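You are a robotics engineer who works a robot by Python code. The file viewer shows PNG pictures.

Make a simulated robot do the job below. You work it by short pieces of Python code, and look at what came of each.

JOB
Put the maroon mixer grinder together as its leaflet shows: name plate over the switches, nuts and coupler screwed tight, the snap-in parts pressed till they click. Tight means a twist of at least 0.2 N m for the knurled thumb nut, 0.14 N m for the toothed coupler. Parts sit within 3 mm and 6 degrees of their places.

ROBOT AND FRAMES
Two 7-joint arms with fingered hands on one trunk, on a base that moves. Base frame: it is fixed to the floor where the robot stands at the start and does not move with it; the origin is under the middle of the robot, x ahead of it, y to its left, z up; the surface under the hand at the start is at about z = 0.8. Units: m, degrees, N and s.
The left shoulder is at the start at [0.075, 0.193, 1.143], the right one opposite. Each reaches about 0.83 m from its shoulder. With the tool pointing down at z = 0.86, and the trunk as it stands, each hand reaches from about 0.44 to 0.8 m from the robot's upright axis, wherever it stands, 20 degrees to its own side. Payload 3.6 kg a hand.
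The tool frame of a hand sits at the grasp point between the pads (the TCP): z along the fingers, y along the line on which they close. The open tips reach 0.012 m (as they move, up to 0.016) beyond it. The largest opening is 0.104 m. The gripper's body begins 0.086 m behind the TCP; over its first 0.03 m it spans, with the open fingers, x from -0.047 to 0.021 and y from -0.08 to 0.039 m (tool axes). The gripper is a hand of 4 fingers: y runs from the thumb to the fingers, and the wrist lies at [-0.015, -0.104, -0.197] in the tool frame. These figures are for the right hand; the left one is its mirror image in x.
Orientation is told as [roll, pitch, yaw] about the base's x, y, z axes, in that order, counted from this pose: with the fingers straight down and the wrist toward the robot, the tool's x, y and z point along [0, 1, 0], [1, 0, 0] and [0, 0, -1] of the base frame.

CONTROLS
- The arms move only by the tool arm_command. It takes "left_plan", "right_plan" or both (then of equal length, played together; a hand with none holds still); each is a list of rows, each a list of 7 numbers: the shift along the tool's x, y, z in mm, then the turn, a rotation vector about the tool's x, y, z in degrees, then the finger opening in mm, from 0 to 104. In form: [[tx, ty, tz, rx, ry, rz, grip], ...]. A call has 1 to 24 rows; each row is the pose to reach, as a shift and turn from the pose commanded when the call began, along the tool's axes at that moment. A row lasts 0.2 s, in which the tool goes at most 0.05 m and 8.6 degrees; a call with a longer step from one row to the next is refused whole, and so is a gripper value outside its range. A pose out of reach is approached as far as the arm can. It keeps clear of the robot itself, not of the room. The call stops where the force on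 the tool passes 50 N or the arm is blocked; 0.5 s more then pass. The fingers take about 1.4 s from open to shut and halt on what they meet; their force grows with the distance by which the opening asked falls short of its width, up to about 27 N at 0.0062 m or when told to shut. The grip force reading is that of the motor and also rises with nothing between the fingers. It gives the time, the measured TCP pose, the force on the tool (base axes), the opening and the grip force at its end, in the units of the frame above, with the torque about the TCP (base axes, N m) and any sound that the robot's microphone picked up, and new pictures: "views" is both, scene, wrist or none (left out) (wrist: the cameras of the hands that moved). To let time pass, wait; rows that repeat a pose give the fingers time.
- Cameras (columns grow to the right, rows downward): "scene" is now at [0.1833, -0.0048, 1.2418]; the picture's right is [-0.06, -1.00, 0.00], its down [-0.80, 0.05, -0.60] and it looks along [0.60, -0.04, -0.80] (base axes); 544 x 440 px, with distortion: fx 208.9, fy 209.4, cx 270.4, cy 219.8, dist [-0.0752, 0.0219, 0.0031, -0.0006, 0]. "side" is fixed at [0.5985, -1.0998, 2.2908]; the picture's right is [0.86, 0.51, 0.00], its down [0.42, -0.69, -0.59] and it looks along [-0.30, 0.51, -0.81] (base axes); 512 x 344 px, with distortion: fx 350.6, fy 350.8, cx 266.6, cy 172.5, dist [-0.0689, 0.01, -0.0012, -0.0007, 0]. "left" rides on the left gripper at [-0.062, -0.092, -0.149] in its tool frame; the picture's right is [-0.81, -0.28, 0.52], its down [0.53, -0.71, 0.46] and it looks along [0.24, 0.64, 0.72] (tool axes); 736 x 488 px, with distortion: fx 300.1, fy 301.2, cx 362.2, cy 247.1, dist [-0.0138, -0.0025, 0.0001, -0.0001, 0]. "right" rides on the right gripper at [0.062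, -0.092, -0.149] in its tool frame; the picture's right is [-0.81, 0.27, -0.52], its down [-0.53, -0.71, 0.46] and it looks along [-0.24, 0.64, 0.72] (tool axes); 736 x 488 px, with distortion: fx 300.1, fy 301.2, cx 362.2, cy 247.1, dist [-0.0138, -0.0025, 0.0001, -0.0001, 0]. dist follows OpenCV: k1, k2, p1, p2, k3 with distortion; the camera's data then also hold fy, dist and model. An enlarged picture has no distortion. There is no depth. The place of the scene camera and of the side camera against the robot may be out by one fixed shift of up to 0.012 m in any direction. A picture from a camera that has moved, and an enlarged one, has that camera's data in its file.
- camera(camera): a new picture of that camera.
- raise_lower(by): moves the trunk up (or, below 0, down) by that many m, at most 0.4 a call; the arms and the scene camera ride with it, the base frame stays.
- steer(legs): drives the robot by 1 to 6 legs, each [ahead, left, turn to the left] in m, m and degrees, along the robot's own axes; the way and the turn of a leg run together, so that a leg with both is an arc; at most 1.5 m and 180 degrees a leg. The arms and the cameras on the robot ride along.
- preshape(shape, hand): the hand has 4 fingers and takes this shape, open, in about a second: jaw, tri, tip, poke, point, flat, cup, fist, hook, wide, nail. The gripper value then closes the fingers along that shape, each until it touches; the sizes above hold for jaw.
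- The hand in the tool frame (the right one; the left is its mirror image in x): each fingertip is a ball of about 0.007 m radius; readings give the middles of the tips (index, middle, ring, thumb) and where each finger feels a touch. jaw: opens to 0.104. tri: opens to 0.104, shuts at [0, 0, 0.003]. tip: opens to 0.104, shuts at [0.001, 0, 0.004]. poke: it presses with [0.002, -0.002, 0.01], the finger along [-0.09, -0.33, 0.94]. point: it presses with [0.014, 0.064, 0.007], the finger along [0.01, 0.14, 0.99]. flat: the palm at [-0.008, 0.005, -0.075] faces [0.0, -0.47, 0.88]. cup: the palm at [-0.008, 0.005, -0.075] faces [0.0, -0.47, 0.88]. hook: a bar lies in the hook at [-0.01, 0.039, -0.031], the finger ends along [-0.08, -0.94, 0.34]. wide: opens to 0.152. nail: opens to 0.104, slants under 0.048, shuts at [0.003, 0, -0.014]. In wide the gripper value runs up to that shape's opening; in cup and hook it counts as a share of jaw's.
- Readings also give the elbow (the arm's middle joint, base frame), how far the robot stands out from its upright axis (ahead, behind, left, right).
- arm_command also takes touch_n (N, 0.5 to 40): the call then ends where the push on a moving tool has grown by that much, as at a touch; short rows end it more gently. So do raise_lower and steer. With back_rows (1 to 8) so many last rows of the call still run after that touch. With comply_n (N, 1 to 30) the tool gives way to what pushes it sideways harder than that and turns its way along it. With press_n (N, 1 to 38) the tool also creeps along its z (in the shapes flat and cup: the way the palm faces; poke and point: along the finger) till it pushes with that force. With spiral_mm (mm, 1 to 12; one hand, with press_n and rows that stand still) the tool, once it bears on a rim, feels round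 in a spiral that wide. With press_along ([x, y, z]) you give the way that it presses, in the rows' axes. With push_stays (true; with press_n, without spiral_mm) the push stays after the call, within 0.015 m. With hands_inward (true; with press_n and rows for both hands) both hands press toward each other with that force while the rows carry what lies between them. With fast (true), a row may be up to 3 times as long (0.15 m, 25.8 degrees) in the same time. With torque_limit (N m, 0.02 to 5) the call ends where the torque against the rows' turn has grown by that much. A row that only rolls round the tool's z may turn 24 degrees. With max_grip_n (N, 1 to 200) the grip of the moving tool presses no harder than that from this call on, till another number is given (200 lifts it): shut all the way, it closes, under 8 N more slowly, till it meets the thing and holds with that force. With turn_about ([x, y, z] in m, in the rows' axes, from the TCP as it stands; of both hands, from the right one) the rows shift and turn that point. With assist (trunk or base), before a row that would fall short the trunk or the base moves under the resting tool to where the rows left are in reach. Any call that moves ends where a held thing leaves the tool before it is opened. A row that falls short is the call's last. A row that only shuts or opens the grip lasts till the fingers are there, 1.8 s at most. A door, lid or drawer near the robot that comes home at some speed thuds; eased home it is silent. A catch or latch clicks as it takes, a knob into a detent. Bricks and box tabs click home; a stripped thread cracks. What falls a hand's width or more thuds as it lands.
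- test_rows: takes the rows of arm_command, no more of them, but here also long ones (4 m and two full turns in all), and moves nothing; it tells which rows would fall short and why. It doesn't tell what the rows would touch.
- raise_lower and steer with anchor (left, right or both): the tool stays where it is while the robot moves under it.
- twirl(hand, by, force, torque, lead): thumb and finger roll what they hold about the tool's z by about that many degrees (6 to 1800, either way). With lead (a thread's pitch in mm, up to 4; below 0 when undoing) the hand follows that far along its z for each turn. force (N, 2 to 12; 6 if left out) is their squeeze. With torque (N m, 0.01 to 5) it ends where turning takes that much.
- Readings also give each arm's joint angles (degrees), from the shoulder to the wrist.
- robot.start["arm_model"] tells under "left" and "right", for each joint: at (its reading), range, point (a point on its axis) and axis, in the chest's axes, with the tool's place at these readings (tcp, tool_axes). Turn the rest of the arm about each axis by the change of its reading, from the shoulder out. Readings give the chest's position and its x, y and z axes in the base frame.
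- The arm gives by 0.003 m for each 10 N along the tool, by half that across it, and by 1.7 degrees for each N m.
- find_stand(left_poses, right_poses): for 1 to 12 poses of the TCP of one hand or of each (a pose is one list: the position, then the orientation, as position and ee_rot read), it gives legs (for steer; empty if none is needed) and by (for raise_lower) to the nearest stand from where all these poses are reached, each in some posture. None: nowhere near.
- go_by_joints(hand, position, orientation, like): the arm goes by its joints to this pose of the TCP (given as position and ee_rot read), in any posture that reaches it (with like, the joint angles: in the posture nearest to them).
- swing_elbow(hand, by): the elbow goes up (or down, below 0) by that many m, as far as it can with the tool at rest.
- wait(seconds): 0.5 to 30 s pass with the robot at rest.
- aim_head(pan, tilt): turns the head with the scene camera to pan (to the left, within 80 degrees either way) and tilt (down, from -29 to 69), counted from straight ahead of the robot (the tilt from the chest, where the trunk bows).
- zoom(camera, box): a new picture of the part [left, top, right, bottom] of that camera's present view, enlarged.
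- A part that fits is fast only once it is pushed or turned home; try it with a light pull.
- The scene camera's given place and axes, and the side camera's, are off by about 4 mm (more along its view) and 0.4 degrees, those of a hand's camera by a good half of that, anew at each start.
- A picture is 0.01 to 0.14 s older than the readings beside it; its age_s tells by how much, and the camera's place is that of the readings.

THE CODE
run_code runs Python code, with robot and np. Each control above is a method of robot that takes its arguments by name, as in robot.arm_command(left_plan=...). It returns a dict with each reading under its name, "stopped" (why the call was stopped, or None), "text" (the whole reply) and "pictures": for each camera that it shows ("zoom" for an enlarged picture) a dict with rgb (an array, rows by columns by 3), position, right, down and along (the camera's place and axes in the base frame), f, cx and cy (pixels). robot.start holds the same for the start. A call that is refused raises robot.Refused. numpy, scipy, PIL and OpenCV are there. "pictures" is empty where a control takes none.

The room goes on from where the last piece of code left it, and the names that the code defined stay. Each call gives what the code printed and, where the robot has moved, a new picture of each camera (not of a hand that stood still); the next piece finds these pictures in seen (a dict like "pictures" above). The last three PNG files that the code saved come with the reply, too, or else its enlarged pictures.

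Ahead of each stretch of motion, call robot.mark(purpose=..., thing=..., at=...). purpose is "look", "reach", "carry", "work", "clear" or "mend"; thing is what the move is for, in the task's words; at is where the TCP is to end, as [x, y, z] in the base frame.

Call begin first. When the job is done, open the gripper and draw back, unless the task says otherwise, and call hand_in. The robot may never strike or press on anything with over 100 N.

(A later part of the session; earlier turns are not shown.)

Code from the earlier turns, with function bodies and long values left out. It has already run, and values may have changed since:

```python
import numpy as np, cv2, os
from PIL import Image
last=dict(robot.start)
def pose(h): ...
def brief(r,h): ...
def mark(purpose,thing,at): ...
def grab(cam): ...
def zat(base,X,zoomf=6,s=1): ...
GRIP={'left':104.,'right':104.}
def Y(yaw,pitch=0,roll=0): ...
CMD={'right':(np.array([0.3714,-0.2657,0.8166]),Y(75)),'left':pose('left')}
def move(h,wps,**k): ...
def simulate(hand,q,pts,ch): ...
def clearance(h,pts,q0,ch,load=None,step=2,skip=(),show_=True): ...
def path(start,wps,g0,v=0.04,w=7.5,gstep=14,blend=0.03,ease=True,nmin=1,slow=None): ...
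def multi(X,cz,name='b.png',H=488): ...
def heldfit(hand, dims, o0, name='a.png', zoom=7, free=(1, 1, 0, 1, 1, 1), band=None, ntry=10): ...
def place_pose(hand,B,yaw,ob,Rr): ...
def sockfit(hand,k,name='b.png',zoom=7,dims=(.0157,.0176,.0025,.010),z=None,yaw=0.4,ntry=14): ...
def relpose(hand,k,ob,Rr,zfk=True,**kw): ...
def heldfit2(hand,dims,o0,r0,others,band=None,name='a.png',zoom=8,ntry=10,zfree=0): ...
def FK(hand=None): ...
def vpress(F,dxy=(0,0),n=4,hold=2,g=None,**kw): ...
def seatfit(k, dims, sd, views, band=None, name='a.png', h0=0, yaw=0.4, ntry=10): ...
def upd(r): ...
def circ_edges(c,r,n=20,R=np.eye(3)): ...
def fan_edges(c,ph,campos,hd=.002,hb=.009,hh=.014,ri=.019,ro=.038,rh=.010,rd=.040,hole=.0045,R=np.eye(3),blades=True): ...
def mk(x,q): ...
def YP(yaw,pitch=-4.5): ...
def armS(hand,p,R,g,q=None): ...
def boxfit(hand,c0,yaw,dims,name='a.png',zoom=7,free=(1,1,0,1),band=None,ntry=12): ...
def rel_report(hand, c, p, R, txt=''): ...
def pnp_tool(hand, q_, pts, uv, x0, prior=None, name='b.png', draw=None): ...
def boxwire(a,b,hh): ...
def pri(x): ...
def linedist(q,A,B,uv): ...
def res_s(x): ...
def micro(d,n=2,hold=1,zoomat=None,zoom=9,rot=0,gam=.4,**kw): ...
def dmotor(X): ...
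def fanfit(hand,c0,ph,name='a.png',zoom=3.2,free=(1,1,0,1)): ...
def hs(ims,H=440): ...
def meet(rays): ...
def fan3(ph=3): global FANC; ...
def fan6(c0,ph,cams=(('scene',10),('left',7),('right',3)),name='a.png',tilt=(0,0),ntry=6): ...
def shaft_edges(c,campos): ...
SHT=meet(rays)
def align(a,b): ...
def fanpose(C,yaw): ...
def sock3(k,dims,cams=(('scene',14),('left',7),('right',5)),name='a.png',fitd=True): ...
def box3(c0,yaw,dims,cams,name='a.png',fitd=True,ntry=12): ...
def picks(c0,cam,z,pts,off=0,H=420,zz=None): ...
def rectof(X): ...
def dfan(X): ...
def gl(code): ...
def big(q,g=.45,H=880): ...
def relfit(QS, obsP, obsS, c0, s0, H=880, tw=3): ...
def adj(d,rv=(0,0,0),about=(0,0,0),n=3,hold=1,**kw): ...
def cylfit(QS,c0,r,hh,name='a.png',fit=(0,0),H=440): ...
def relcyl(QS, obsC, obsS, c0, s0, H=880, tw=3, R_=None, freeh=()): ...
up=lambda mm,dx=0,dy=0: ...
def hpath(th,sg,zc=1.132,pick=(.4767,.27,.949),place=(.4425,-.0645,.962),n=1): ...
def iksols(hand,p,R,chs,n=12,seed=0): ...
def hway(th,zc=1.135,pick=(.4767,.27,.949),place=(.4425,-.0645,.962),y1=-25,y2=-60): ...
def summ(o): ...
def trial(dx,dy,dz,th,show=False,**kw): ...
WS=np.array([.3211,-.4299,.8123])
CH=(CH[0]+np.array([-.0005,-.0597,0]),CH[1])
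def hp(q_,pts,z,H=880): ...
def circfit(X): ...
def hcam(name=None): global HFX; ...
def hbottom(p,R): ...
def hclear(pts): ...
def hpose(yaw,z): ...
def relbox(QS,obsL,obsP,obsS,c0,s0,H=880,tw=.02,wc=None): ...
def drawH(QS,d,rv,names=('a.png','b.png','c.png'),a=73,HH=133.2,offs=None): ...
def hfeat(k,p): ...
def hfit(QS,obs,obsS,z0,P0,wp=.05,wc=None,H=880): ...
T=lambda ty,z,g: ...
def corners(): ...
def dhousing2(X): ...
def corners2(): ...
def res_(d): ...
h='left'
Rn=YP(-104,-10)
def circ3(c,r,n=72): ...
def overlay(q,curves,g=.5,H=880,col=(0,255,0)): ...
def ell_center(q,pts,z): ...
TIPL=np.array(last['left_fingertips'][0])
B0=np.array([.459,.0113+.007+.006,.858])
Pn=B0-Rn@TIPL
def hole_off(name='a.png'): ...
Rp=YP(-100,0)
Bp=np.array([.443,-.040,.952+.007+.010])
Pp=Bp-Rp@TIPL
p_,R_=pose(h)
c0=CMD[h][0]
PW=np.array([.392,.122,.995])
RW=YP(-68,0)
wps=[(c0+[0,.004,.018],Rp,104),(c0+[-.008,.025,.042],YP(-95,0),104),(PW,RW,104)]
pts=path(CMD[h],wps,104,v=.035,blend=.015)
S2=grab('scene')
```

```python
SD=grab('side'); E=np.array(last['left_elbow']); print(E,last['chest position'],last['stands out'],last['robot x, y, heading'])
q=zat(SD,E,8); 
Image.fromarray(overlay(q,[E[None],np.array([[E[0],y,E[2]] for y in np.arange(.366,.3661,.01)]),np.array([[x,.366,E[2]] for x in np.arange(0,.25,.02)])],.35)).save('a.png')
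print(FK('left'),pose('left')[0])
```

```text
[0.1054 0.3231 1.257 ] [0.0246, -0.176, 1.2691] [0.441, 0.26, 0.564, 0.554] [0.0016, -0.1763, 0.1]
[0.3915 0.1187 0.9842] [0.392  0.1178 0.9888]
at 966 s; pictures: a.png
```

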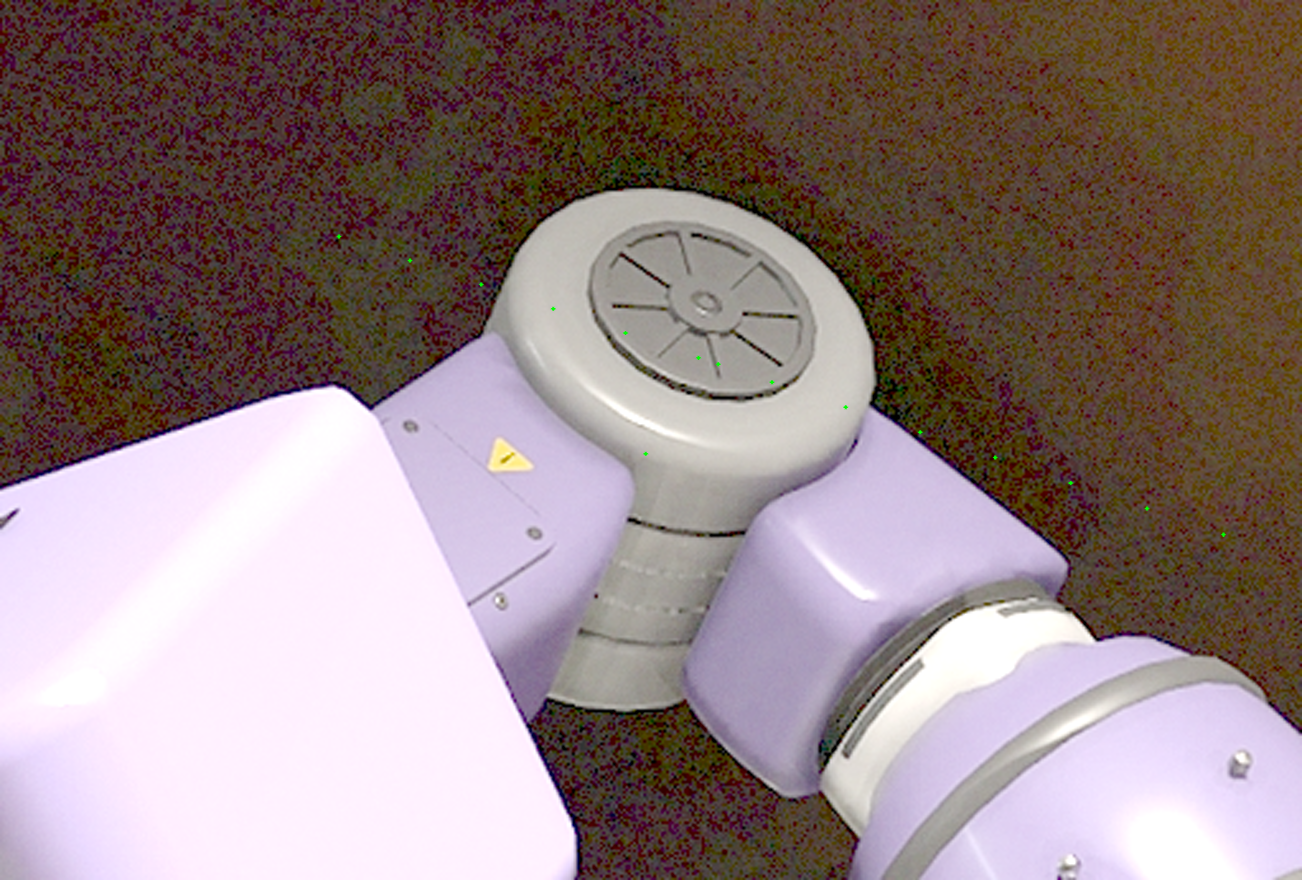

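```python
CH=(np.array(last['chest position']),np.array(last['chest axes']).T if np.array(last['chest axes'])[0][2]<0 else np.array(last['chest axes'])); print(CH)
q0=np.array(last['left_joint angles']); s0=pose('left')
CAML=np.array([-.062,-.092,-.149])
for P_,yaw in [((.392,.118,.99),-90),((.392,.118,.99),-105),((.392,.118,.99),-120),((.41,.095,1.0),-75),((.42,.085,1.0),-70),((.43,.09,1.0),-65),((.41,.09,1.0),-60),((.392,.11,.99),-30),((.392,.11,.99),0)]:
    R=Y(yaw); pts=path(s0,[(np.array(P_),R,104)],104); o=simulate('left',q0,pts,CH); q,e,m,J=o[-1]
    d=R.T@(SHT-np.array(P_))-CAML; t=(.025-CAML[1])/d[1]
    print(P_,yaw,np.round(q),'elb',np.round(J[3],3),'wr',np.round(J[5],3),'m',round(m),'ray@knuckle',np.round(CAML+t*d,3))
print()
for y1,y2 in [(-120,-110),(-110,-100),(-100,-90),(-90,-80)]:
    wps=[(np.array([.3947,.1096,.99]),Y(y1),104),(np.array([.3947,.1096,.895]),Y(y1),104),(np.array([.3947,.1096,1.085]),Y(y1),104),(np.array([.443,-.066,1.085]),Y(y2),104),(np.array([.443,-.066,1.042]),Y(y2),104)]
    pts=path(s0,wps,104,blend=1e-4); o=simulate('left',q0,pts,CH)
    k=len(path(s0,wps[:1],104))
    print(y1,y2,'max elb y',round(max(x[3][3][1] for x in o[k:]),3),'margin',round(min(x[2] for x in o)),'err',round(max(x[1] for x in o)*1000,1),'last q',np.round(o[-1][0]))
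```

```text
(array([ 0.0246, -0.176 ,  1.2691]), array([[ 0.953 , -0.0016,  0.3031],
       [ 0.0016,  1.    ,  0.0005],
       [-0.3031,  0.    ,  0.953 ]]))
(0.392, 0.118, 0.99) -90 [ 106.   77. -102.  102.  124.  -65.  -78.] elb [0.141 0.314 1.254] wr [0.407 0.222 1.187] m 40 ray@knuckle [-0.014  0.025 -0.078]
(0.392, 0.118, 0.99) -105 [ 106.   72. -101.   96.  126.  -74.  -90.] elb [0.166 0.305 1.253] wr [0.434 0.215 1.187] m 38 ray@knuckle [ 0.01   0.025 -0.072]
(0.392, 0.118, 0.99) -120 [ 106.   67. -101.   92.  126.  -83. -102.] elb [0.191 0.293 1.252] wr [0.457 0.201 1.187] m 32 ray@knuckle [ 0.04   0.025 -0.062]
(0.41, 0.095, 1.0) -75 [ 107.   77. -102.  107.  118.  -55.  -58.] elb [0.139 0.315 1.256] wr [0.397 0.2   1.197] m 37 ray@knuckle [-0.038  0.025 -0.068]
(0.42, 0.085, 1.0) -70 [ 107.   76. -102.  108.  114.  -51.  -50.] elb [0.144 0.313 1.256] wr [0.398 0.188 1.197] m 36 ray@knuckle [-0.047  0.025 -0.063]
(0.43, 0.09, 1.0) -65 [ 108.   76. -102.  108.  112.  -49.  -45.] elb [0.144 0.313 1.257] wr [0.399 0.191 1.197] m 36 ray@knuckle [-0.058  0.025 -0.062]
(0.41, 0.09, 1.0) -60 [ 108.   81. -103.  114.  106.  -47.  -37.] elb [0.12  0.32  1.257] wr [0.371 0.188 1.197] m 30 ray@knuckle [-0.056  0.025 -0.063]
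(0.392, 0.11, 0.99) -30 [ 106.   90. -105.  127.   72.  -41.   13.] elb [0.073 0.328 1.255] wr [0.309 0.175 1.187] m 17 ray@knuckle [-0.096  0.025 -0.061]
(0.392, 0.11, 0.99) 0 [ 105.   86. -105.  136.   43.  -58.   65.] elb [0.09  0.326 1.253] wr [0.288 0.125 1.187] m 8 ray@knuckle [-0.155  0.025 -0.011]

-120 -110 max elb y 0.294 margin 23 err 0.0 last q [111.  46. -99.  95. 127. -68. -71.]
-110 -100 max elb y 0.302 margin 30 err 0.0 last q [111.  49. -99.  99. 123. -61. -60.]
-100 -90 max elb y 0.309 margin 34 err 0.0 last q [ 112.   52. -100.  104.  118.  -55.  -48.]
-90 -80 max elb y 0.315 margin 34 err 0.0 last q [ 113.   54. -101.  109.  111.  -50.  -35.]
at 966 s; pictures: none, as the robot has not moved
```

```python
mark('mend','left elbow clear of the wall',pose('left')[0])
r=upd(robot.steer(legs=[[0,-.05,0]],anchor='both')); brief(r,'left'); brief(r,'right'); print(r['robot x, y, heading'],r['stands out'],r['chest position'])
def setCH():
    global CH
    A=np.array(last['chest axes']); CH=(np.array(last['chest position']),A.T if A[0][2]<0 else A)
setCH()
for k in ('left','right'): CMD[k]=(.5*FK(k)+.5*pose(k)[0],pose(k)[1]); print(k,FK(k),pose(k)[0])
```

```text
t=968.0 stop=None pos=[0.3913, 0.1183, 0.9878] rot=[1.3, 1.7, -68.1] F=[-0.3, -0.4, -0.5] T=[-0.03, 0.0, -0.02] w=0.0 g=0.0
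   q=[105.3, 86.8, -101.2, 105.4, 117.2, -55.6, -62.5] elbow=[0.0921, 0.2779, 1.2579]
t=968.0 stop=None pos=[0.3249, -0.4283, 0.8506] rot=[0.1, -0.2, 70.3] F=[0.9, 0.2, 0.0] T=[-0.02, -0.01, 0.02] w=0.0389 g=0.1
   q=[15.6, 61.7, -25.6, 119.0, 76.1, -52.4, -42.3] elbow=[0.0659, -0.69, 1.1047]
[0.0026, -0.2283, 0.2] [0.44, 0.26, 0.573, 0.539] [0.0245, -0.2261, 1.2687]
left [0.3898 0.1177 0.9876] [0.3913 0.1183 0.9878]
right [ 0.3239 -0.4277  0.8506] [ 0.3249 -0.4283  0.8506]
at 968 s; pictures: scene, side
```

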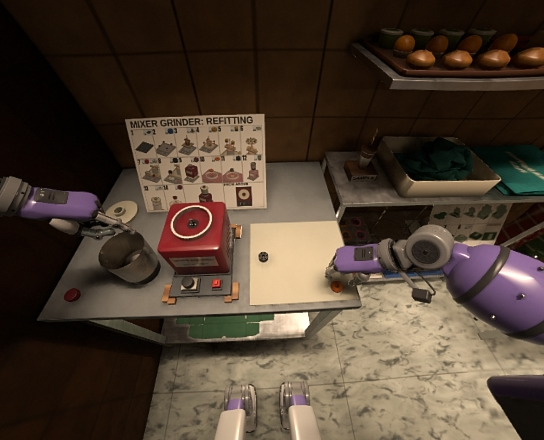

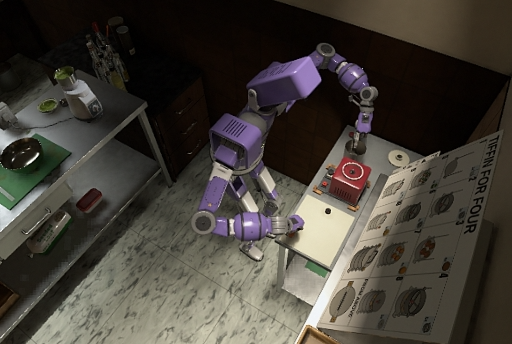

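```python
h='right'
mark('reach','washer',[.3235,-.431,.80])
r=upd(robot.preshape(shape='nail',hand='right')); brief(r,h); print(r['right_fingertips']); GRIP[h]=104
```

```text
t=968.9 stop=None pos=[0.324, -0.4281, 0.851] rot=[0.1, -0.2, 70.3] F=[0.4, 0.1, 0.3] T=[-0.03, -0.01, -0.01] w=0.0959 g=0.1
   q=[15.6, 61.7, -25.6, 119.0, 76.1, -52.4, -42.3] elbow=[0.0642, -0.6911, 1.1028]
[[-0.0002, 0.0557, 0.0028], [-0.0093, -0.0039, -0.0473], [-0.0246, -0.0073, -0.056], [-0.0002, -0.0589, 0.0015]]
at 969 s; pictures: scene, right, side
```

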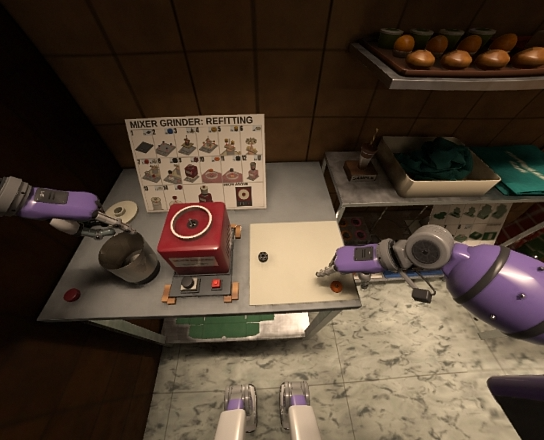

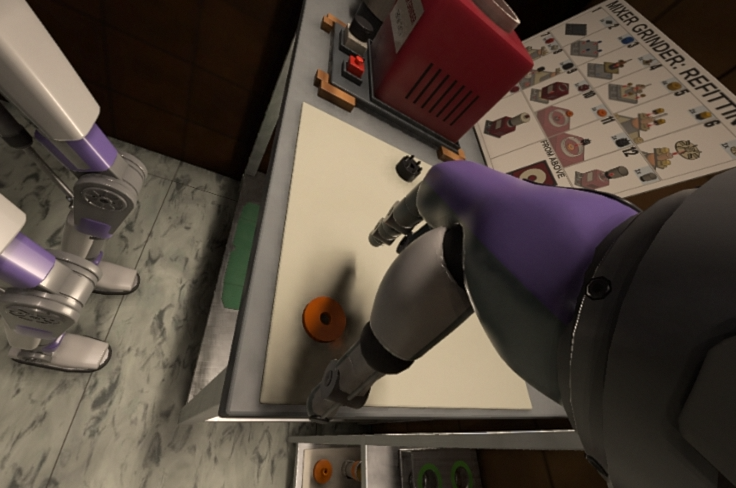

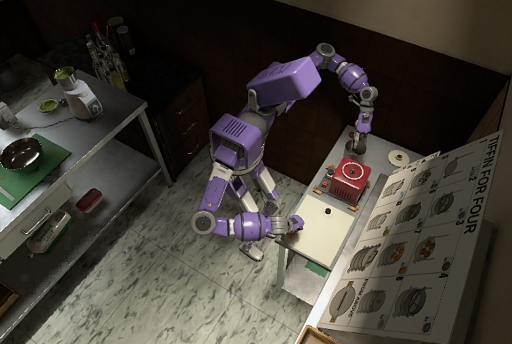

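```python
WQ=[zat(grab('right'),WS,6),zat(grab('scene'),WS,20)]
for q,n in zip(WQ,'ab'): Image.fromarray(overlay(q,[circ3(WS,.016,36),circ3(WS,.00475,18),circ3([WS[0],WS[1],.8065],.016,36)],.6)).save(n+'.png')
q0=np.array(last['right_joint angles'])
for yaw in (80,90,100):
    wps=[(np.array([.3235,-.431,.80]),Y(70),42),(np.array([.3235,-.431,.85]),Y(70),42),(np.array([.37,-.25,.99]),Y(80),42),(np.array([.444,-.065,.985]),Y(yaw),42),(np.array([.444,-.065,.947]),Y(yaw),42)]
    o=clearance(h,path(CMD[h],wps,42),q0,CH,step=100)
```

```text
0 [ 0.324 -0.429  0.829] [ 15  60 -27 116  75 -51 -45] e0 m28 elb [ 0.06 -0.68  1.09] table/pip 49
15 [ 0.444 -0.065  0.947] [ 65   1 -55  85  53 -76 -19] e0 m24 elb [ 0.29 -0.4   1.06] housing/tip -17
  min: wall/pip@14 380, back/mcp@14 373, leaf/tip@15 193, housing/tip@15 -17, jar/tip@15 93, table/pip@1 34, motor/tip@12 8, trunk/@15 158 | margin 18 err 0.0
0 [ 0.324 -0.429  0.829] [ 15  60 -27 116  75 -51 -45] e0 m28 elb [ 0.06 -0.68  1.09] table/pip 49
15 [ 0.444 -0.065  0.947] [ 67   0 -54  80  60 -77 -31] e0 m23 elb [ 0.29 -0.4   1.07] housing/tip -17
  min: wall/pip@14 381, back/wrist@15 364, leaf/tip@15 197, housing/tip@15 -17, jar/pip@15 92, table/pip@1 34, motor/tip@12 8, trunk/@15 160 | margin 18 err 0.0
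0 [ 0.324 -0.429  0.829] [ 15  60 -27 116  75 -51 -45] e0 m28 elb [ 0.06 -0.68  1.09] table/pip 49
15 [ 0.444 -0.065  0.947] [ 70  -1 -55  74  67 -79 -43] e0 m22 elb [ 0.3  -0.39  1.09] housing/tip -17
  min: wall/pip@14 379, back/wrist@15 346, leaf/tip@15 201, housing/tip@15 -17, jar/pip@15 92, table/pip@1 34, motor/tip@12 9, trunk/@15 160 | margin 18 err 0.0
at 973 s; pictures: a.png, b.png
```

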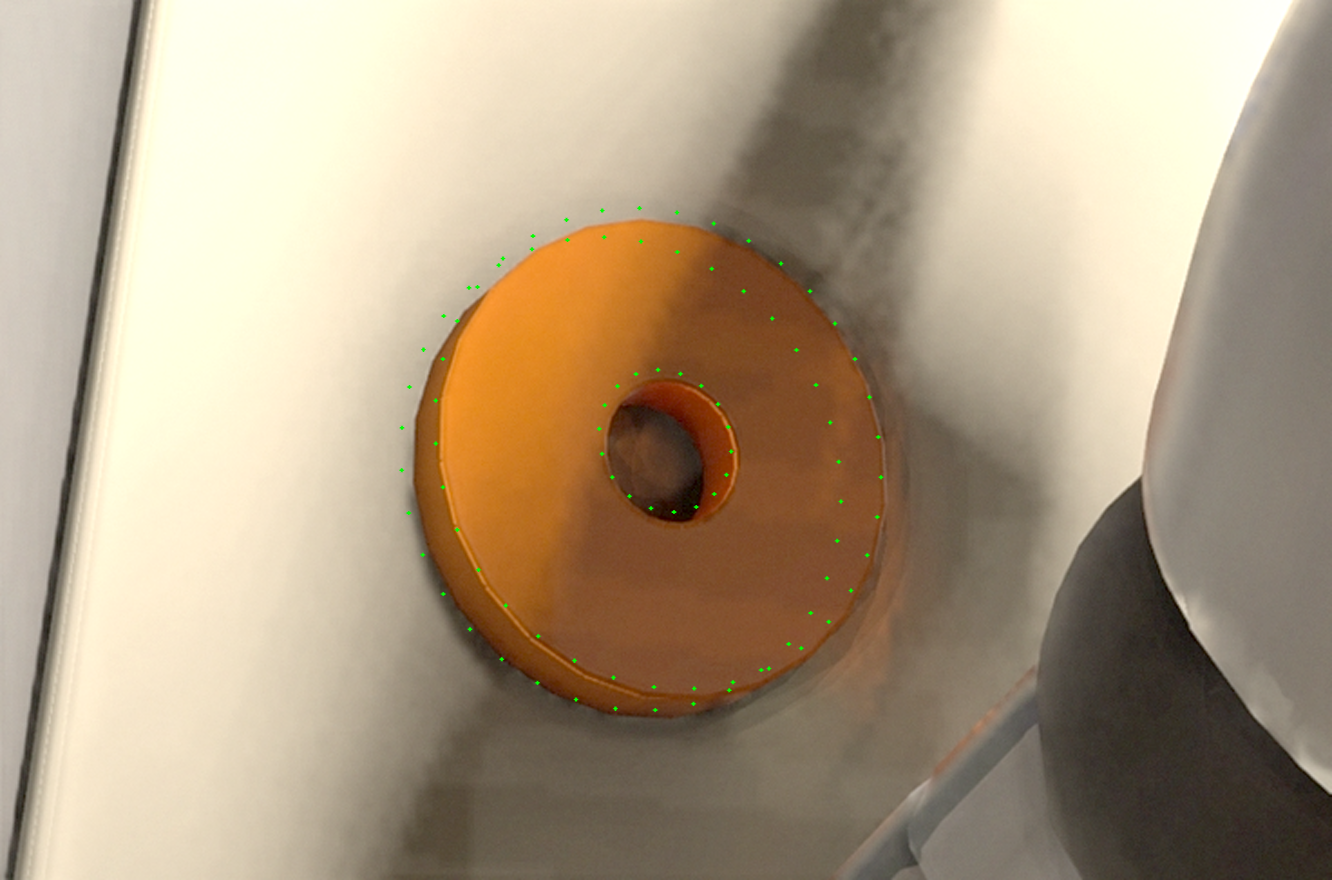

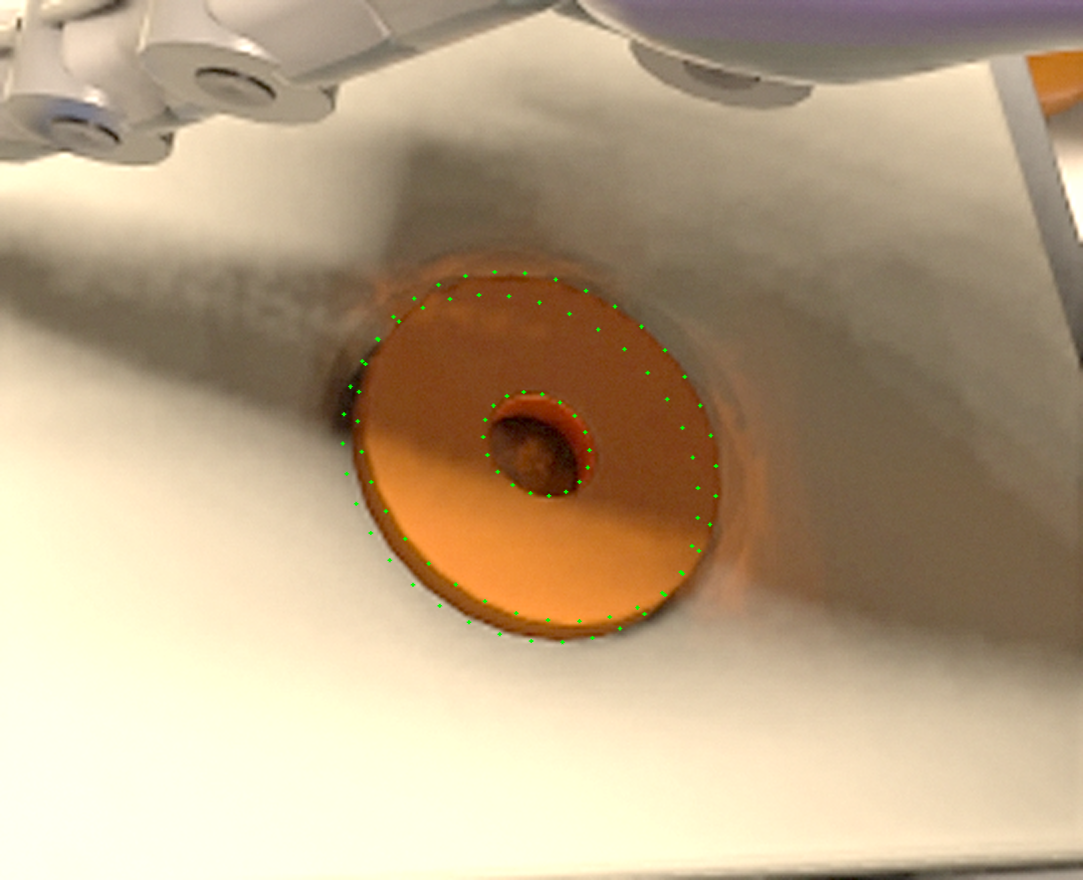

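```python
WS=np.array([.3213,-.4305,.8115]); Rw=Y(70); NM=np.array([.0026,-.0007,0])
Pw=WS-Rw@NM; Pw[2]=.826
mark('reach','washer',[Pw[0],Pw[1],.80])
r=move(h,[(Pw,Rw,42)],gstep=16,hold=1); print(r['right_fingertips'],FK())
WQ=[zat(grab('right'),WS,4),zat(grab('scene'),WS,14)]
def tipsW(hand=None):
    hand=hand or h; p,R=pose(hand); return np.array([p+R@np.array(t) for t in last[hand+'_fingertips']])
T=tipsW(); print(np.round(T[[0,3]],4),np.round((T[0]+T[3])/2,4))
Image.fromarray(np.hstack([overlay(q,[circ3(WS,.016,36),T[[0,3]]],.6,700) for q in WQ])).save('a.png')
```

```text
t=975.0 stop=None pos=[0.3221, -0.4301, 0.8272] rot=[0.1, -0.2, 70.3] F=[0.4, -0.3, -0.2] T=[0.01, 0.01, 0.02] w=0.046 g=0.1
   q=[15.1, 59.4, -27.3, 115.2, 75.3, -50.9, -45.7] elbow=[0.0645, -0.6828, 1.0926]
   > right joints allow a turn about the tool's z of: [120.0, -210.0]
   meas-cmd [-1.9  0.6  1.2]
[[0.0005, 0.0275, -0.0137], [-0.0093, -0.0039, -0.0473], [-0.0243, -0.007, -0.0549], [0.001, -0.0302, -0.0143]] [ 0.3229 -0.4293  0.8252]
[[ 0.3309 -0.4041  0.841 ]
 [ 0.311  -0.4583  0.8414]] [ 0.3209 -0.4312  0.8412]
at 975 s; pictures: scene, right, side, a.png
```

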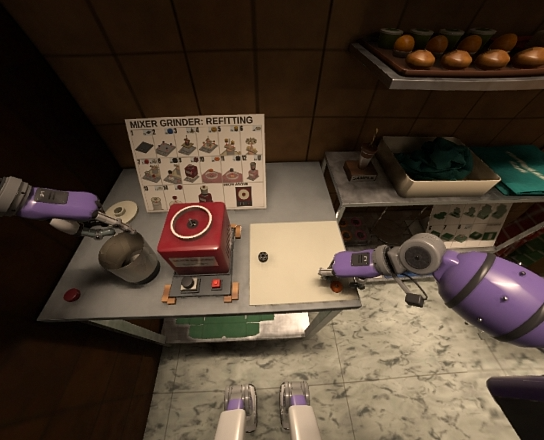

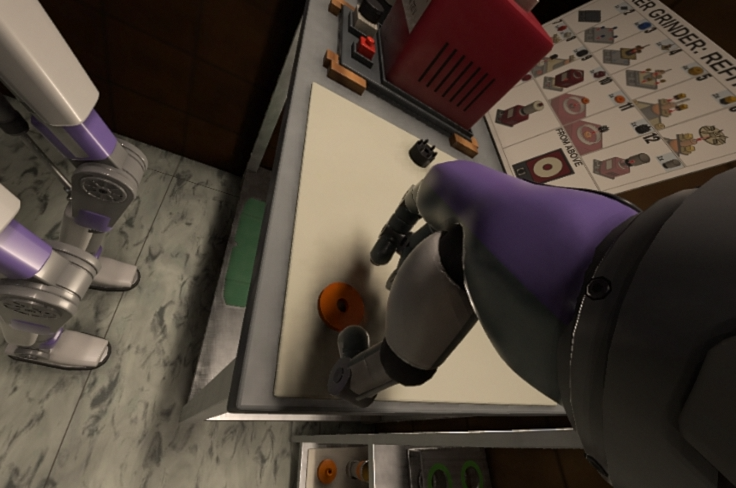

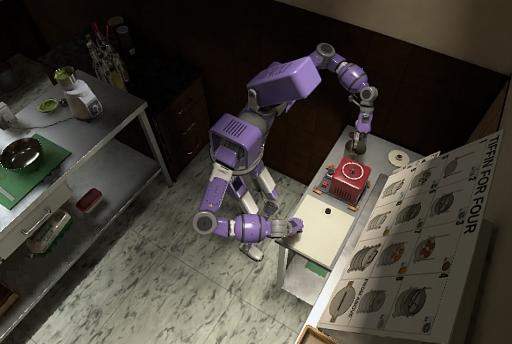

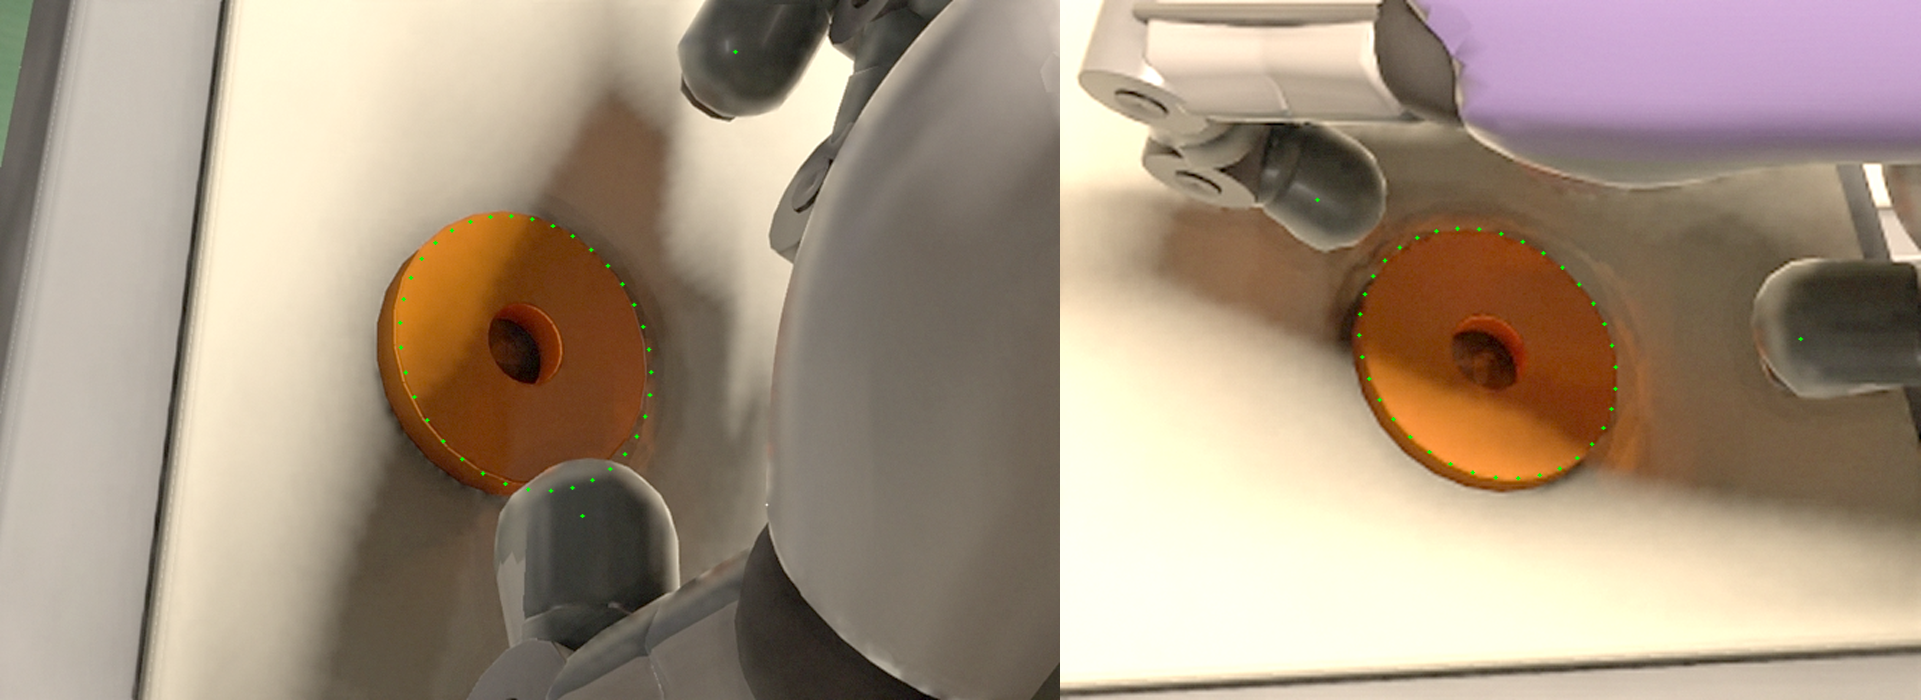

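```python
r=adj([.3,.5,-21],n=3,hold=0)
r=adj([0,0,-12],n=5,hold=0,touch_n=2.5)
def wlook(name='a.png',Xc=None):
    Xc=WS if Xc is None else Xc
    WQ=[zat(grab('right'),Xc,4),zat(grab('scene'),Xc,14)]; T=tipsW(); print(np.round(T[[0,3]],4),np.round((T[0]+T[3])/2,4))
    Image.fromarray(np.hstack([overlay(q,[circ3(Xc,.016,36),T[[0,3]]],.6,700) for q in WQ])).save(name); return WQ
WQ=wlook(); print(last['right_touch'] if 'right_touch' in r else None)
```

```text
t 976.0 stop  moved [  1.5  -2.1 -20.1] fk [ 0.3244 -0.4314  0.805 ] rot [0.2, -0.2, 70.3] F [-0.2, -1.0, 0.2] w 0.0423 0.1
t 977.5 stop stopped in row 5 (right hand): moved [-0.9  2.1 -7.2] fk [ 0.3235 -0.4292  0.7978] rot [0.1, -0.2, 70.3] F [0.3, -0.7, 1.4] w 0.0423 0.0
[[ 0.3315 -0.4036  0.8123]
 [ 0.3118 -0.4571  0.8133]] [ 0.3217 -0.4303  0.8128]
[[0.0049, 0.0254, -0.0067], None, None, None]
at 977 s; pictures: scene, right, side, a.png
```

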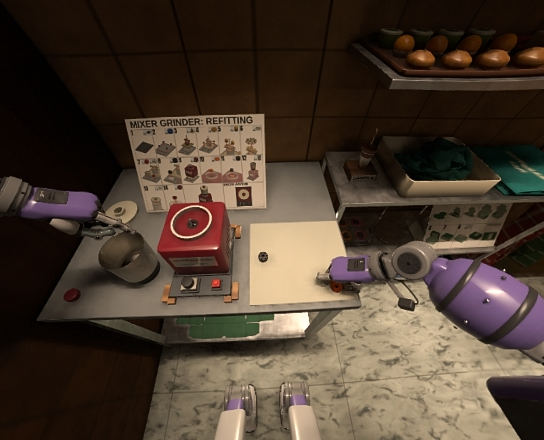

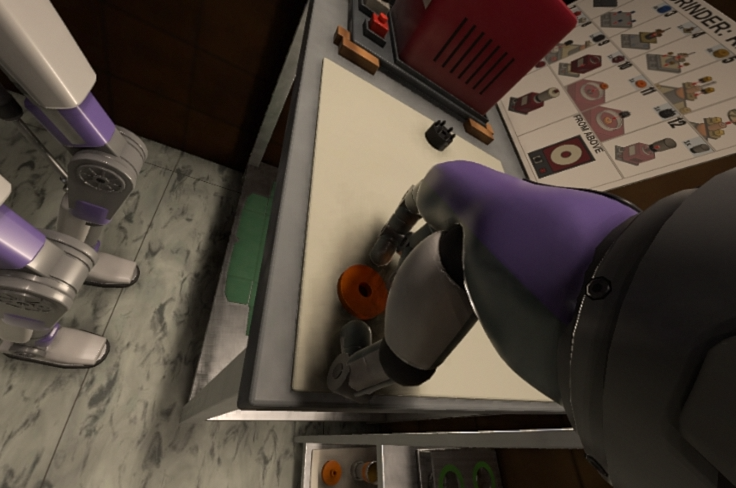

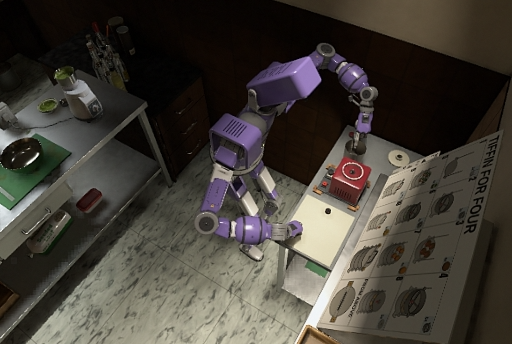

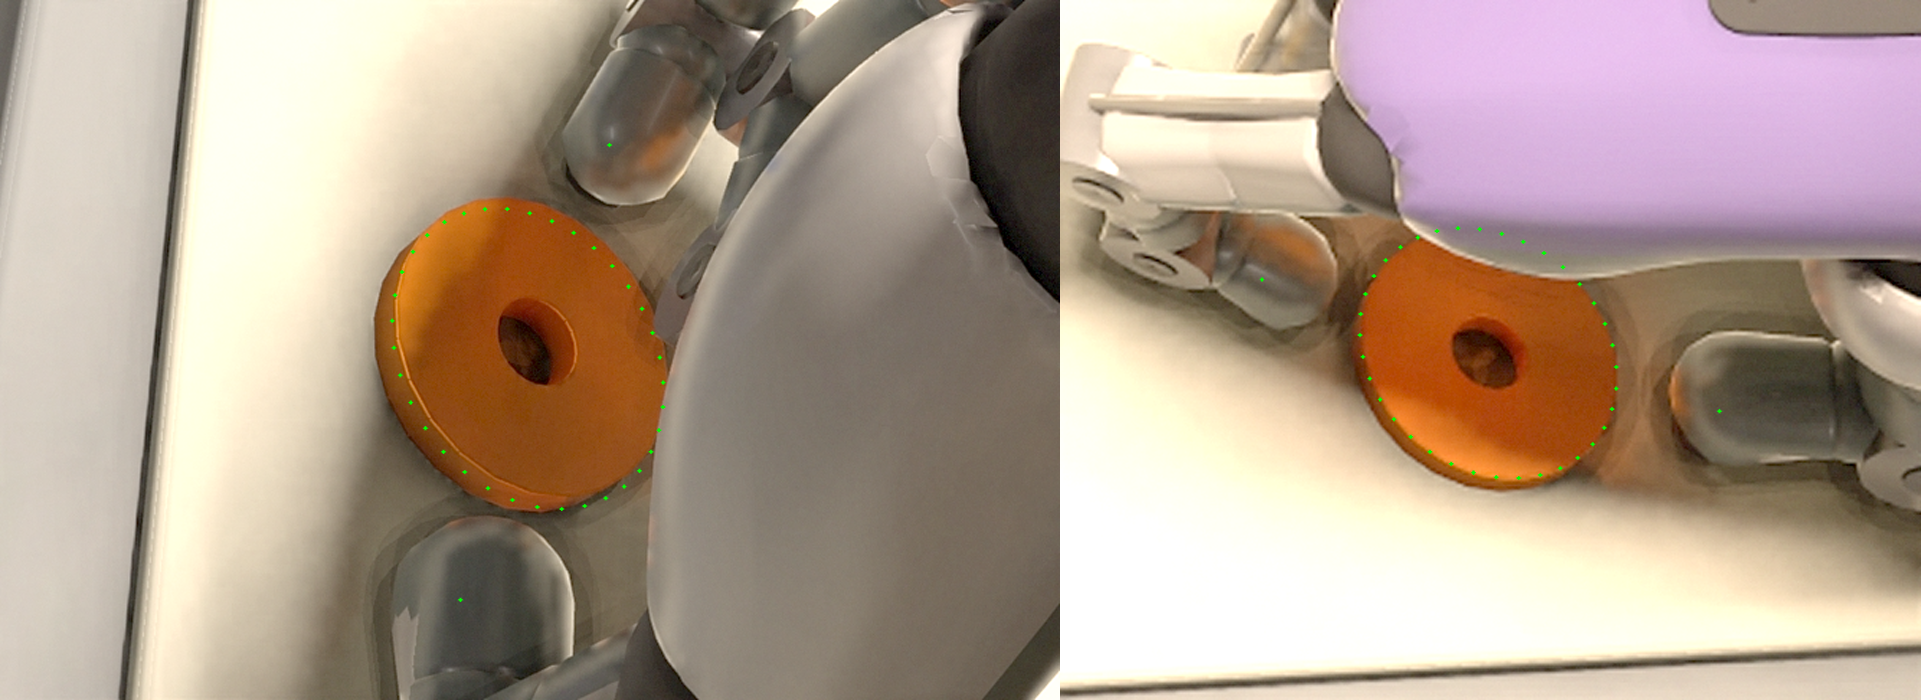

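```python
SHT=np.array([.4422,-.0645,.972]); Ph=np.array([SHT[0]+.0013,SHT[1]+.001,.973])
mark('reach','washer',pose(h)[0])
r=vpress(2.5,n=1,hold=3,g=0,max_grip_n=6); GRIP[h]=0
if .024<r['right_width']<.04:
    mark('carry','washer',Ph)
    c0=CMD[h][0]
    r=move(h,[(c0+[0,0,.024],Rw,0)],v=.009,ease=False,check=False); print(r['right_fingertips'])
    WQ=wlook(Xc=WS+[0,0,.023])
```

```text
t 979.8 stop None moved [ 0.6 -1.3  0.9] fk [ 0.3241 -0.4305  0.7987] F [0.0, -1.4, 2.7] w 0.0242 tips [0.0015, 0.0187, -0.0137] [0.0023, -0.0213, -0.0154] | right_mean force: [-0.42, -1.49, 2.5] right_touch: [[0.0014, 0.0136, -0.0102], -, -, [0.0001, -0.0158, -0.0093]]
t=980.7 stop=None pos=[0.3242, -0.4318, 0.8216] rot=[-0.1, -0.3, 69.8] F=[-0.1, -0.2, -1.0] T=[-0.02, -0.01, -0.03] w=0.0239 g=5.9
   q=[14.9, 59.2, -27.4, 114.5, 75.1, -50.3, -45.9] elbow=[0.0618, -0.678, 1.0918]
   > right_touch: [[-0.0005, 0.0138, -0.0099], -, -, [0.0002, -0.0158, -0.0073]]
   > right joints allow a turn about the tool's z of: [110.0, -210.0]
   meas-cmd [ 0.8 -0.3 -1.6]
[[0.0015, 0.0181, -0.0139], [-0.008, -0.0033, -0.0579], [-0.0243, -0.0046, -0.0657], [0.0016, -0.0217, -0.0142]]
[[ 0.329  -0.4144  0.8356]
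 [ 0.3152 -0.4517  0.8357]] [ 0.3221 -0.433   0.8356]
at 981 s; pictures: scene, right, side, a.png
```

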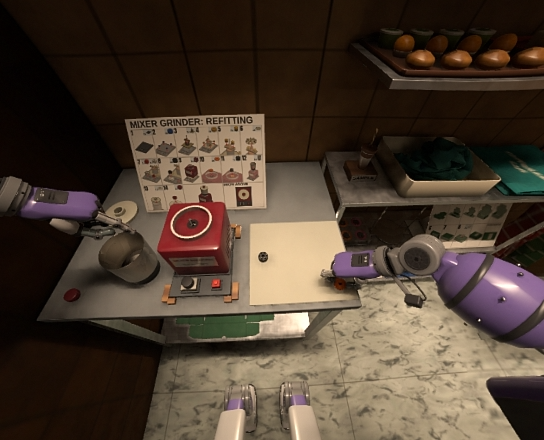

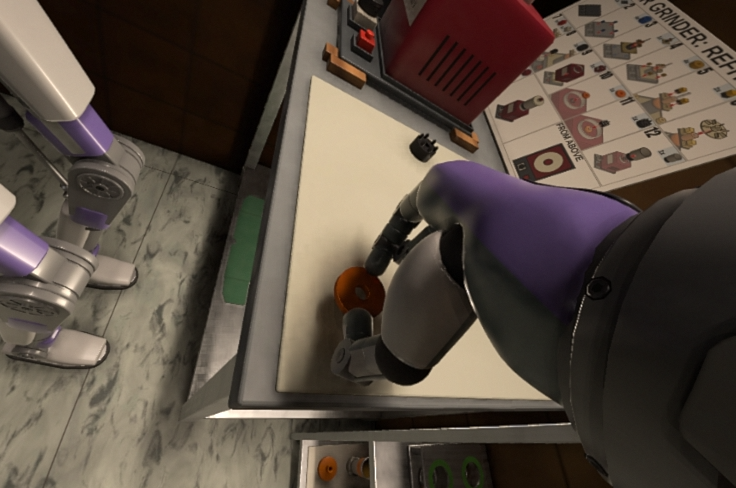

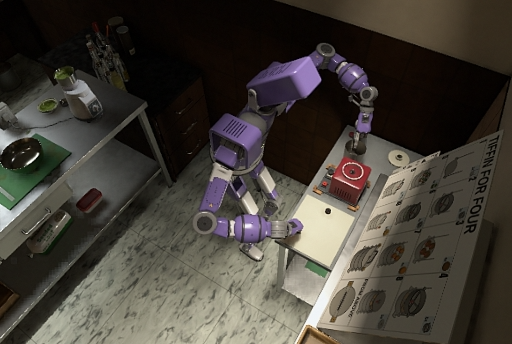

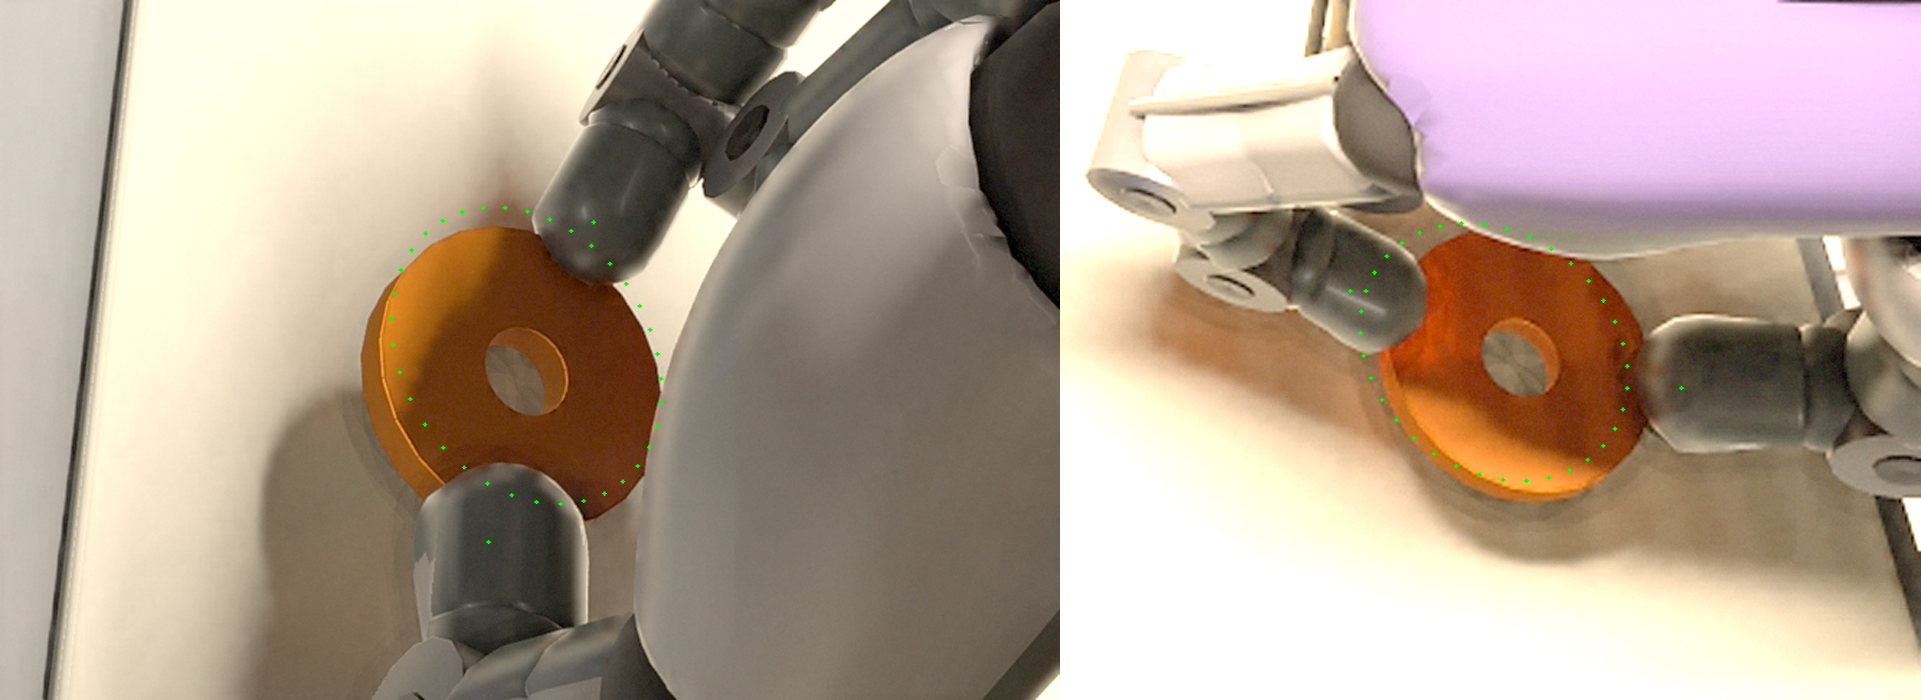

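```python
Ph=np.array([SHT[0]+.0003,SHT[1]+.0015,.9735])
mark('carry','washer',Ph-[0,0,.026])
r=move(h,[(np.array([.375,-.25,.972]),Y(80),0),(Ph+[0,-.008,.012],Y(90),0),(Ph,Y(90),0)],v=.045,blend=.03,check=False,slow=[1,1,.4]); print(r['right_fingertips'],FK())
def slook(X,cz=(('right',5),('scene',18),('left',10))):
    Q=[zat(grab(c),np.array(X),z) for c,z in cz]
    for q,n in zip(Q,'abc'):
        if q is not None: Image.fromarray(big(q,.55)).save(n+'.png')
    return Q
WQ=slook(SHT+[0,0,.003])
```

```text
t=983.7 stop=None pos=[0.4426, -0.0605, 0.9705] rot=[0.1, 0.1, 89.9] F=[0.0, 0.2, 0.2] T=[0.02, 0.01, 0.0] w=0.0227 g=5.5
   q=[69.0, -0.8, -53.5, 80.9, 60.4, -79.4, -29.0] elbow=[0.296, -0.3907, 1.0835]
   > right_touch: [[0.003, 0.015, -0.0079], -, -, [-0.0001, -0.0157, -0.0071]]
   > right joints allow a turn about the tool's z of: [110.0, -60.0]
   meas-cmd [ 0.1  2.5 -3. ]
[[0.0035, 0.0197, -0.0128], [-0.008, -0.0033, -0.0579], [-0.0255, -0.0032, -0.0656], [0.0028, -0.0208, -0.0151]] [ 0.4419 -0.0605  0.9696]
at 984 s; pictures: scene, right, side, a.png, b.png, c.png
```

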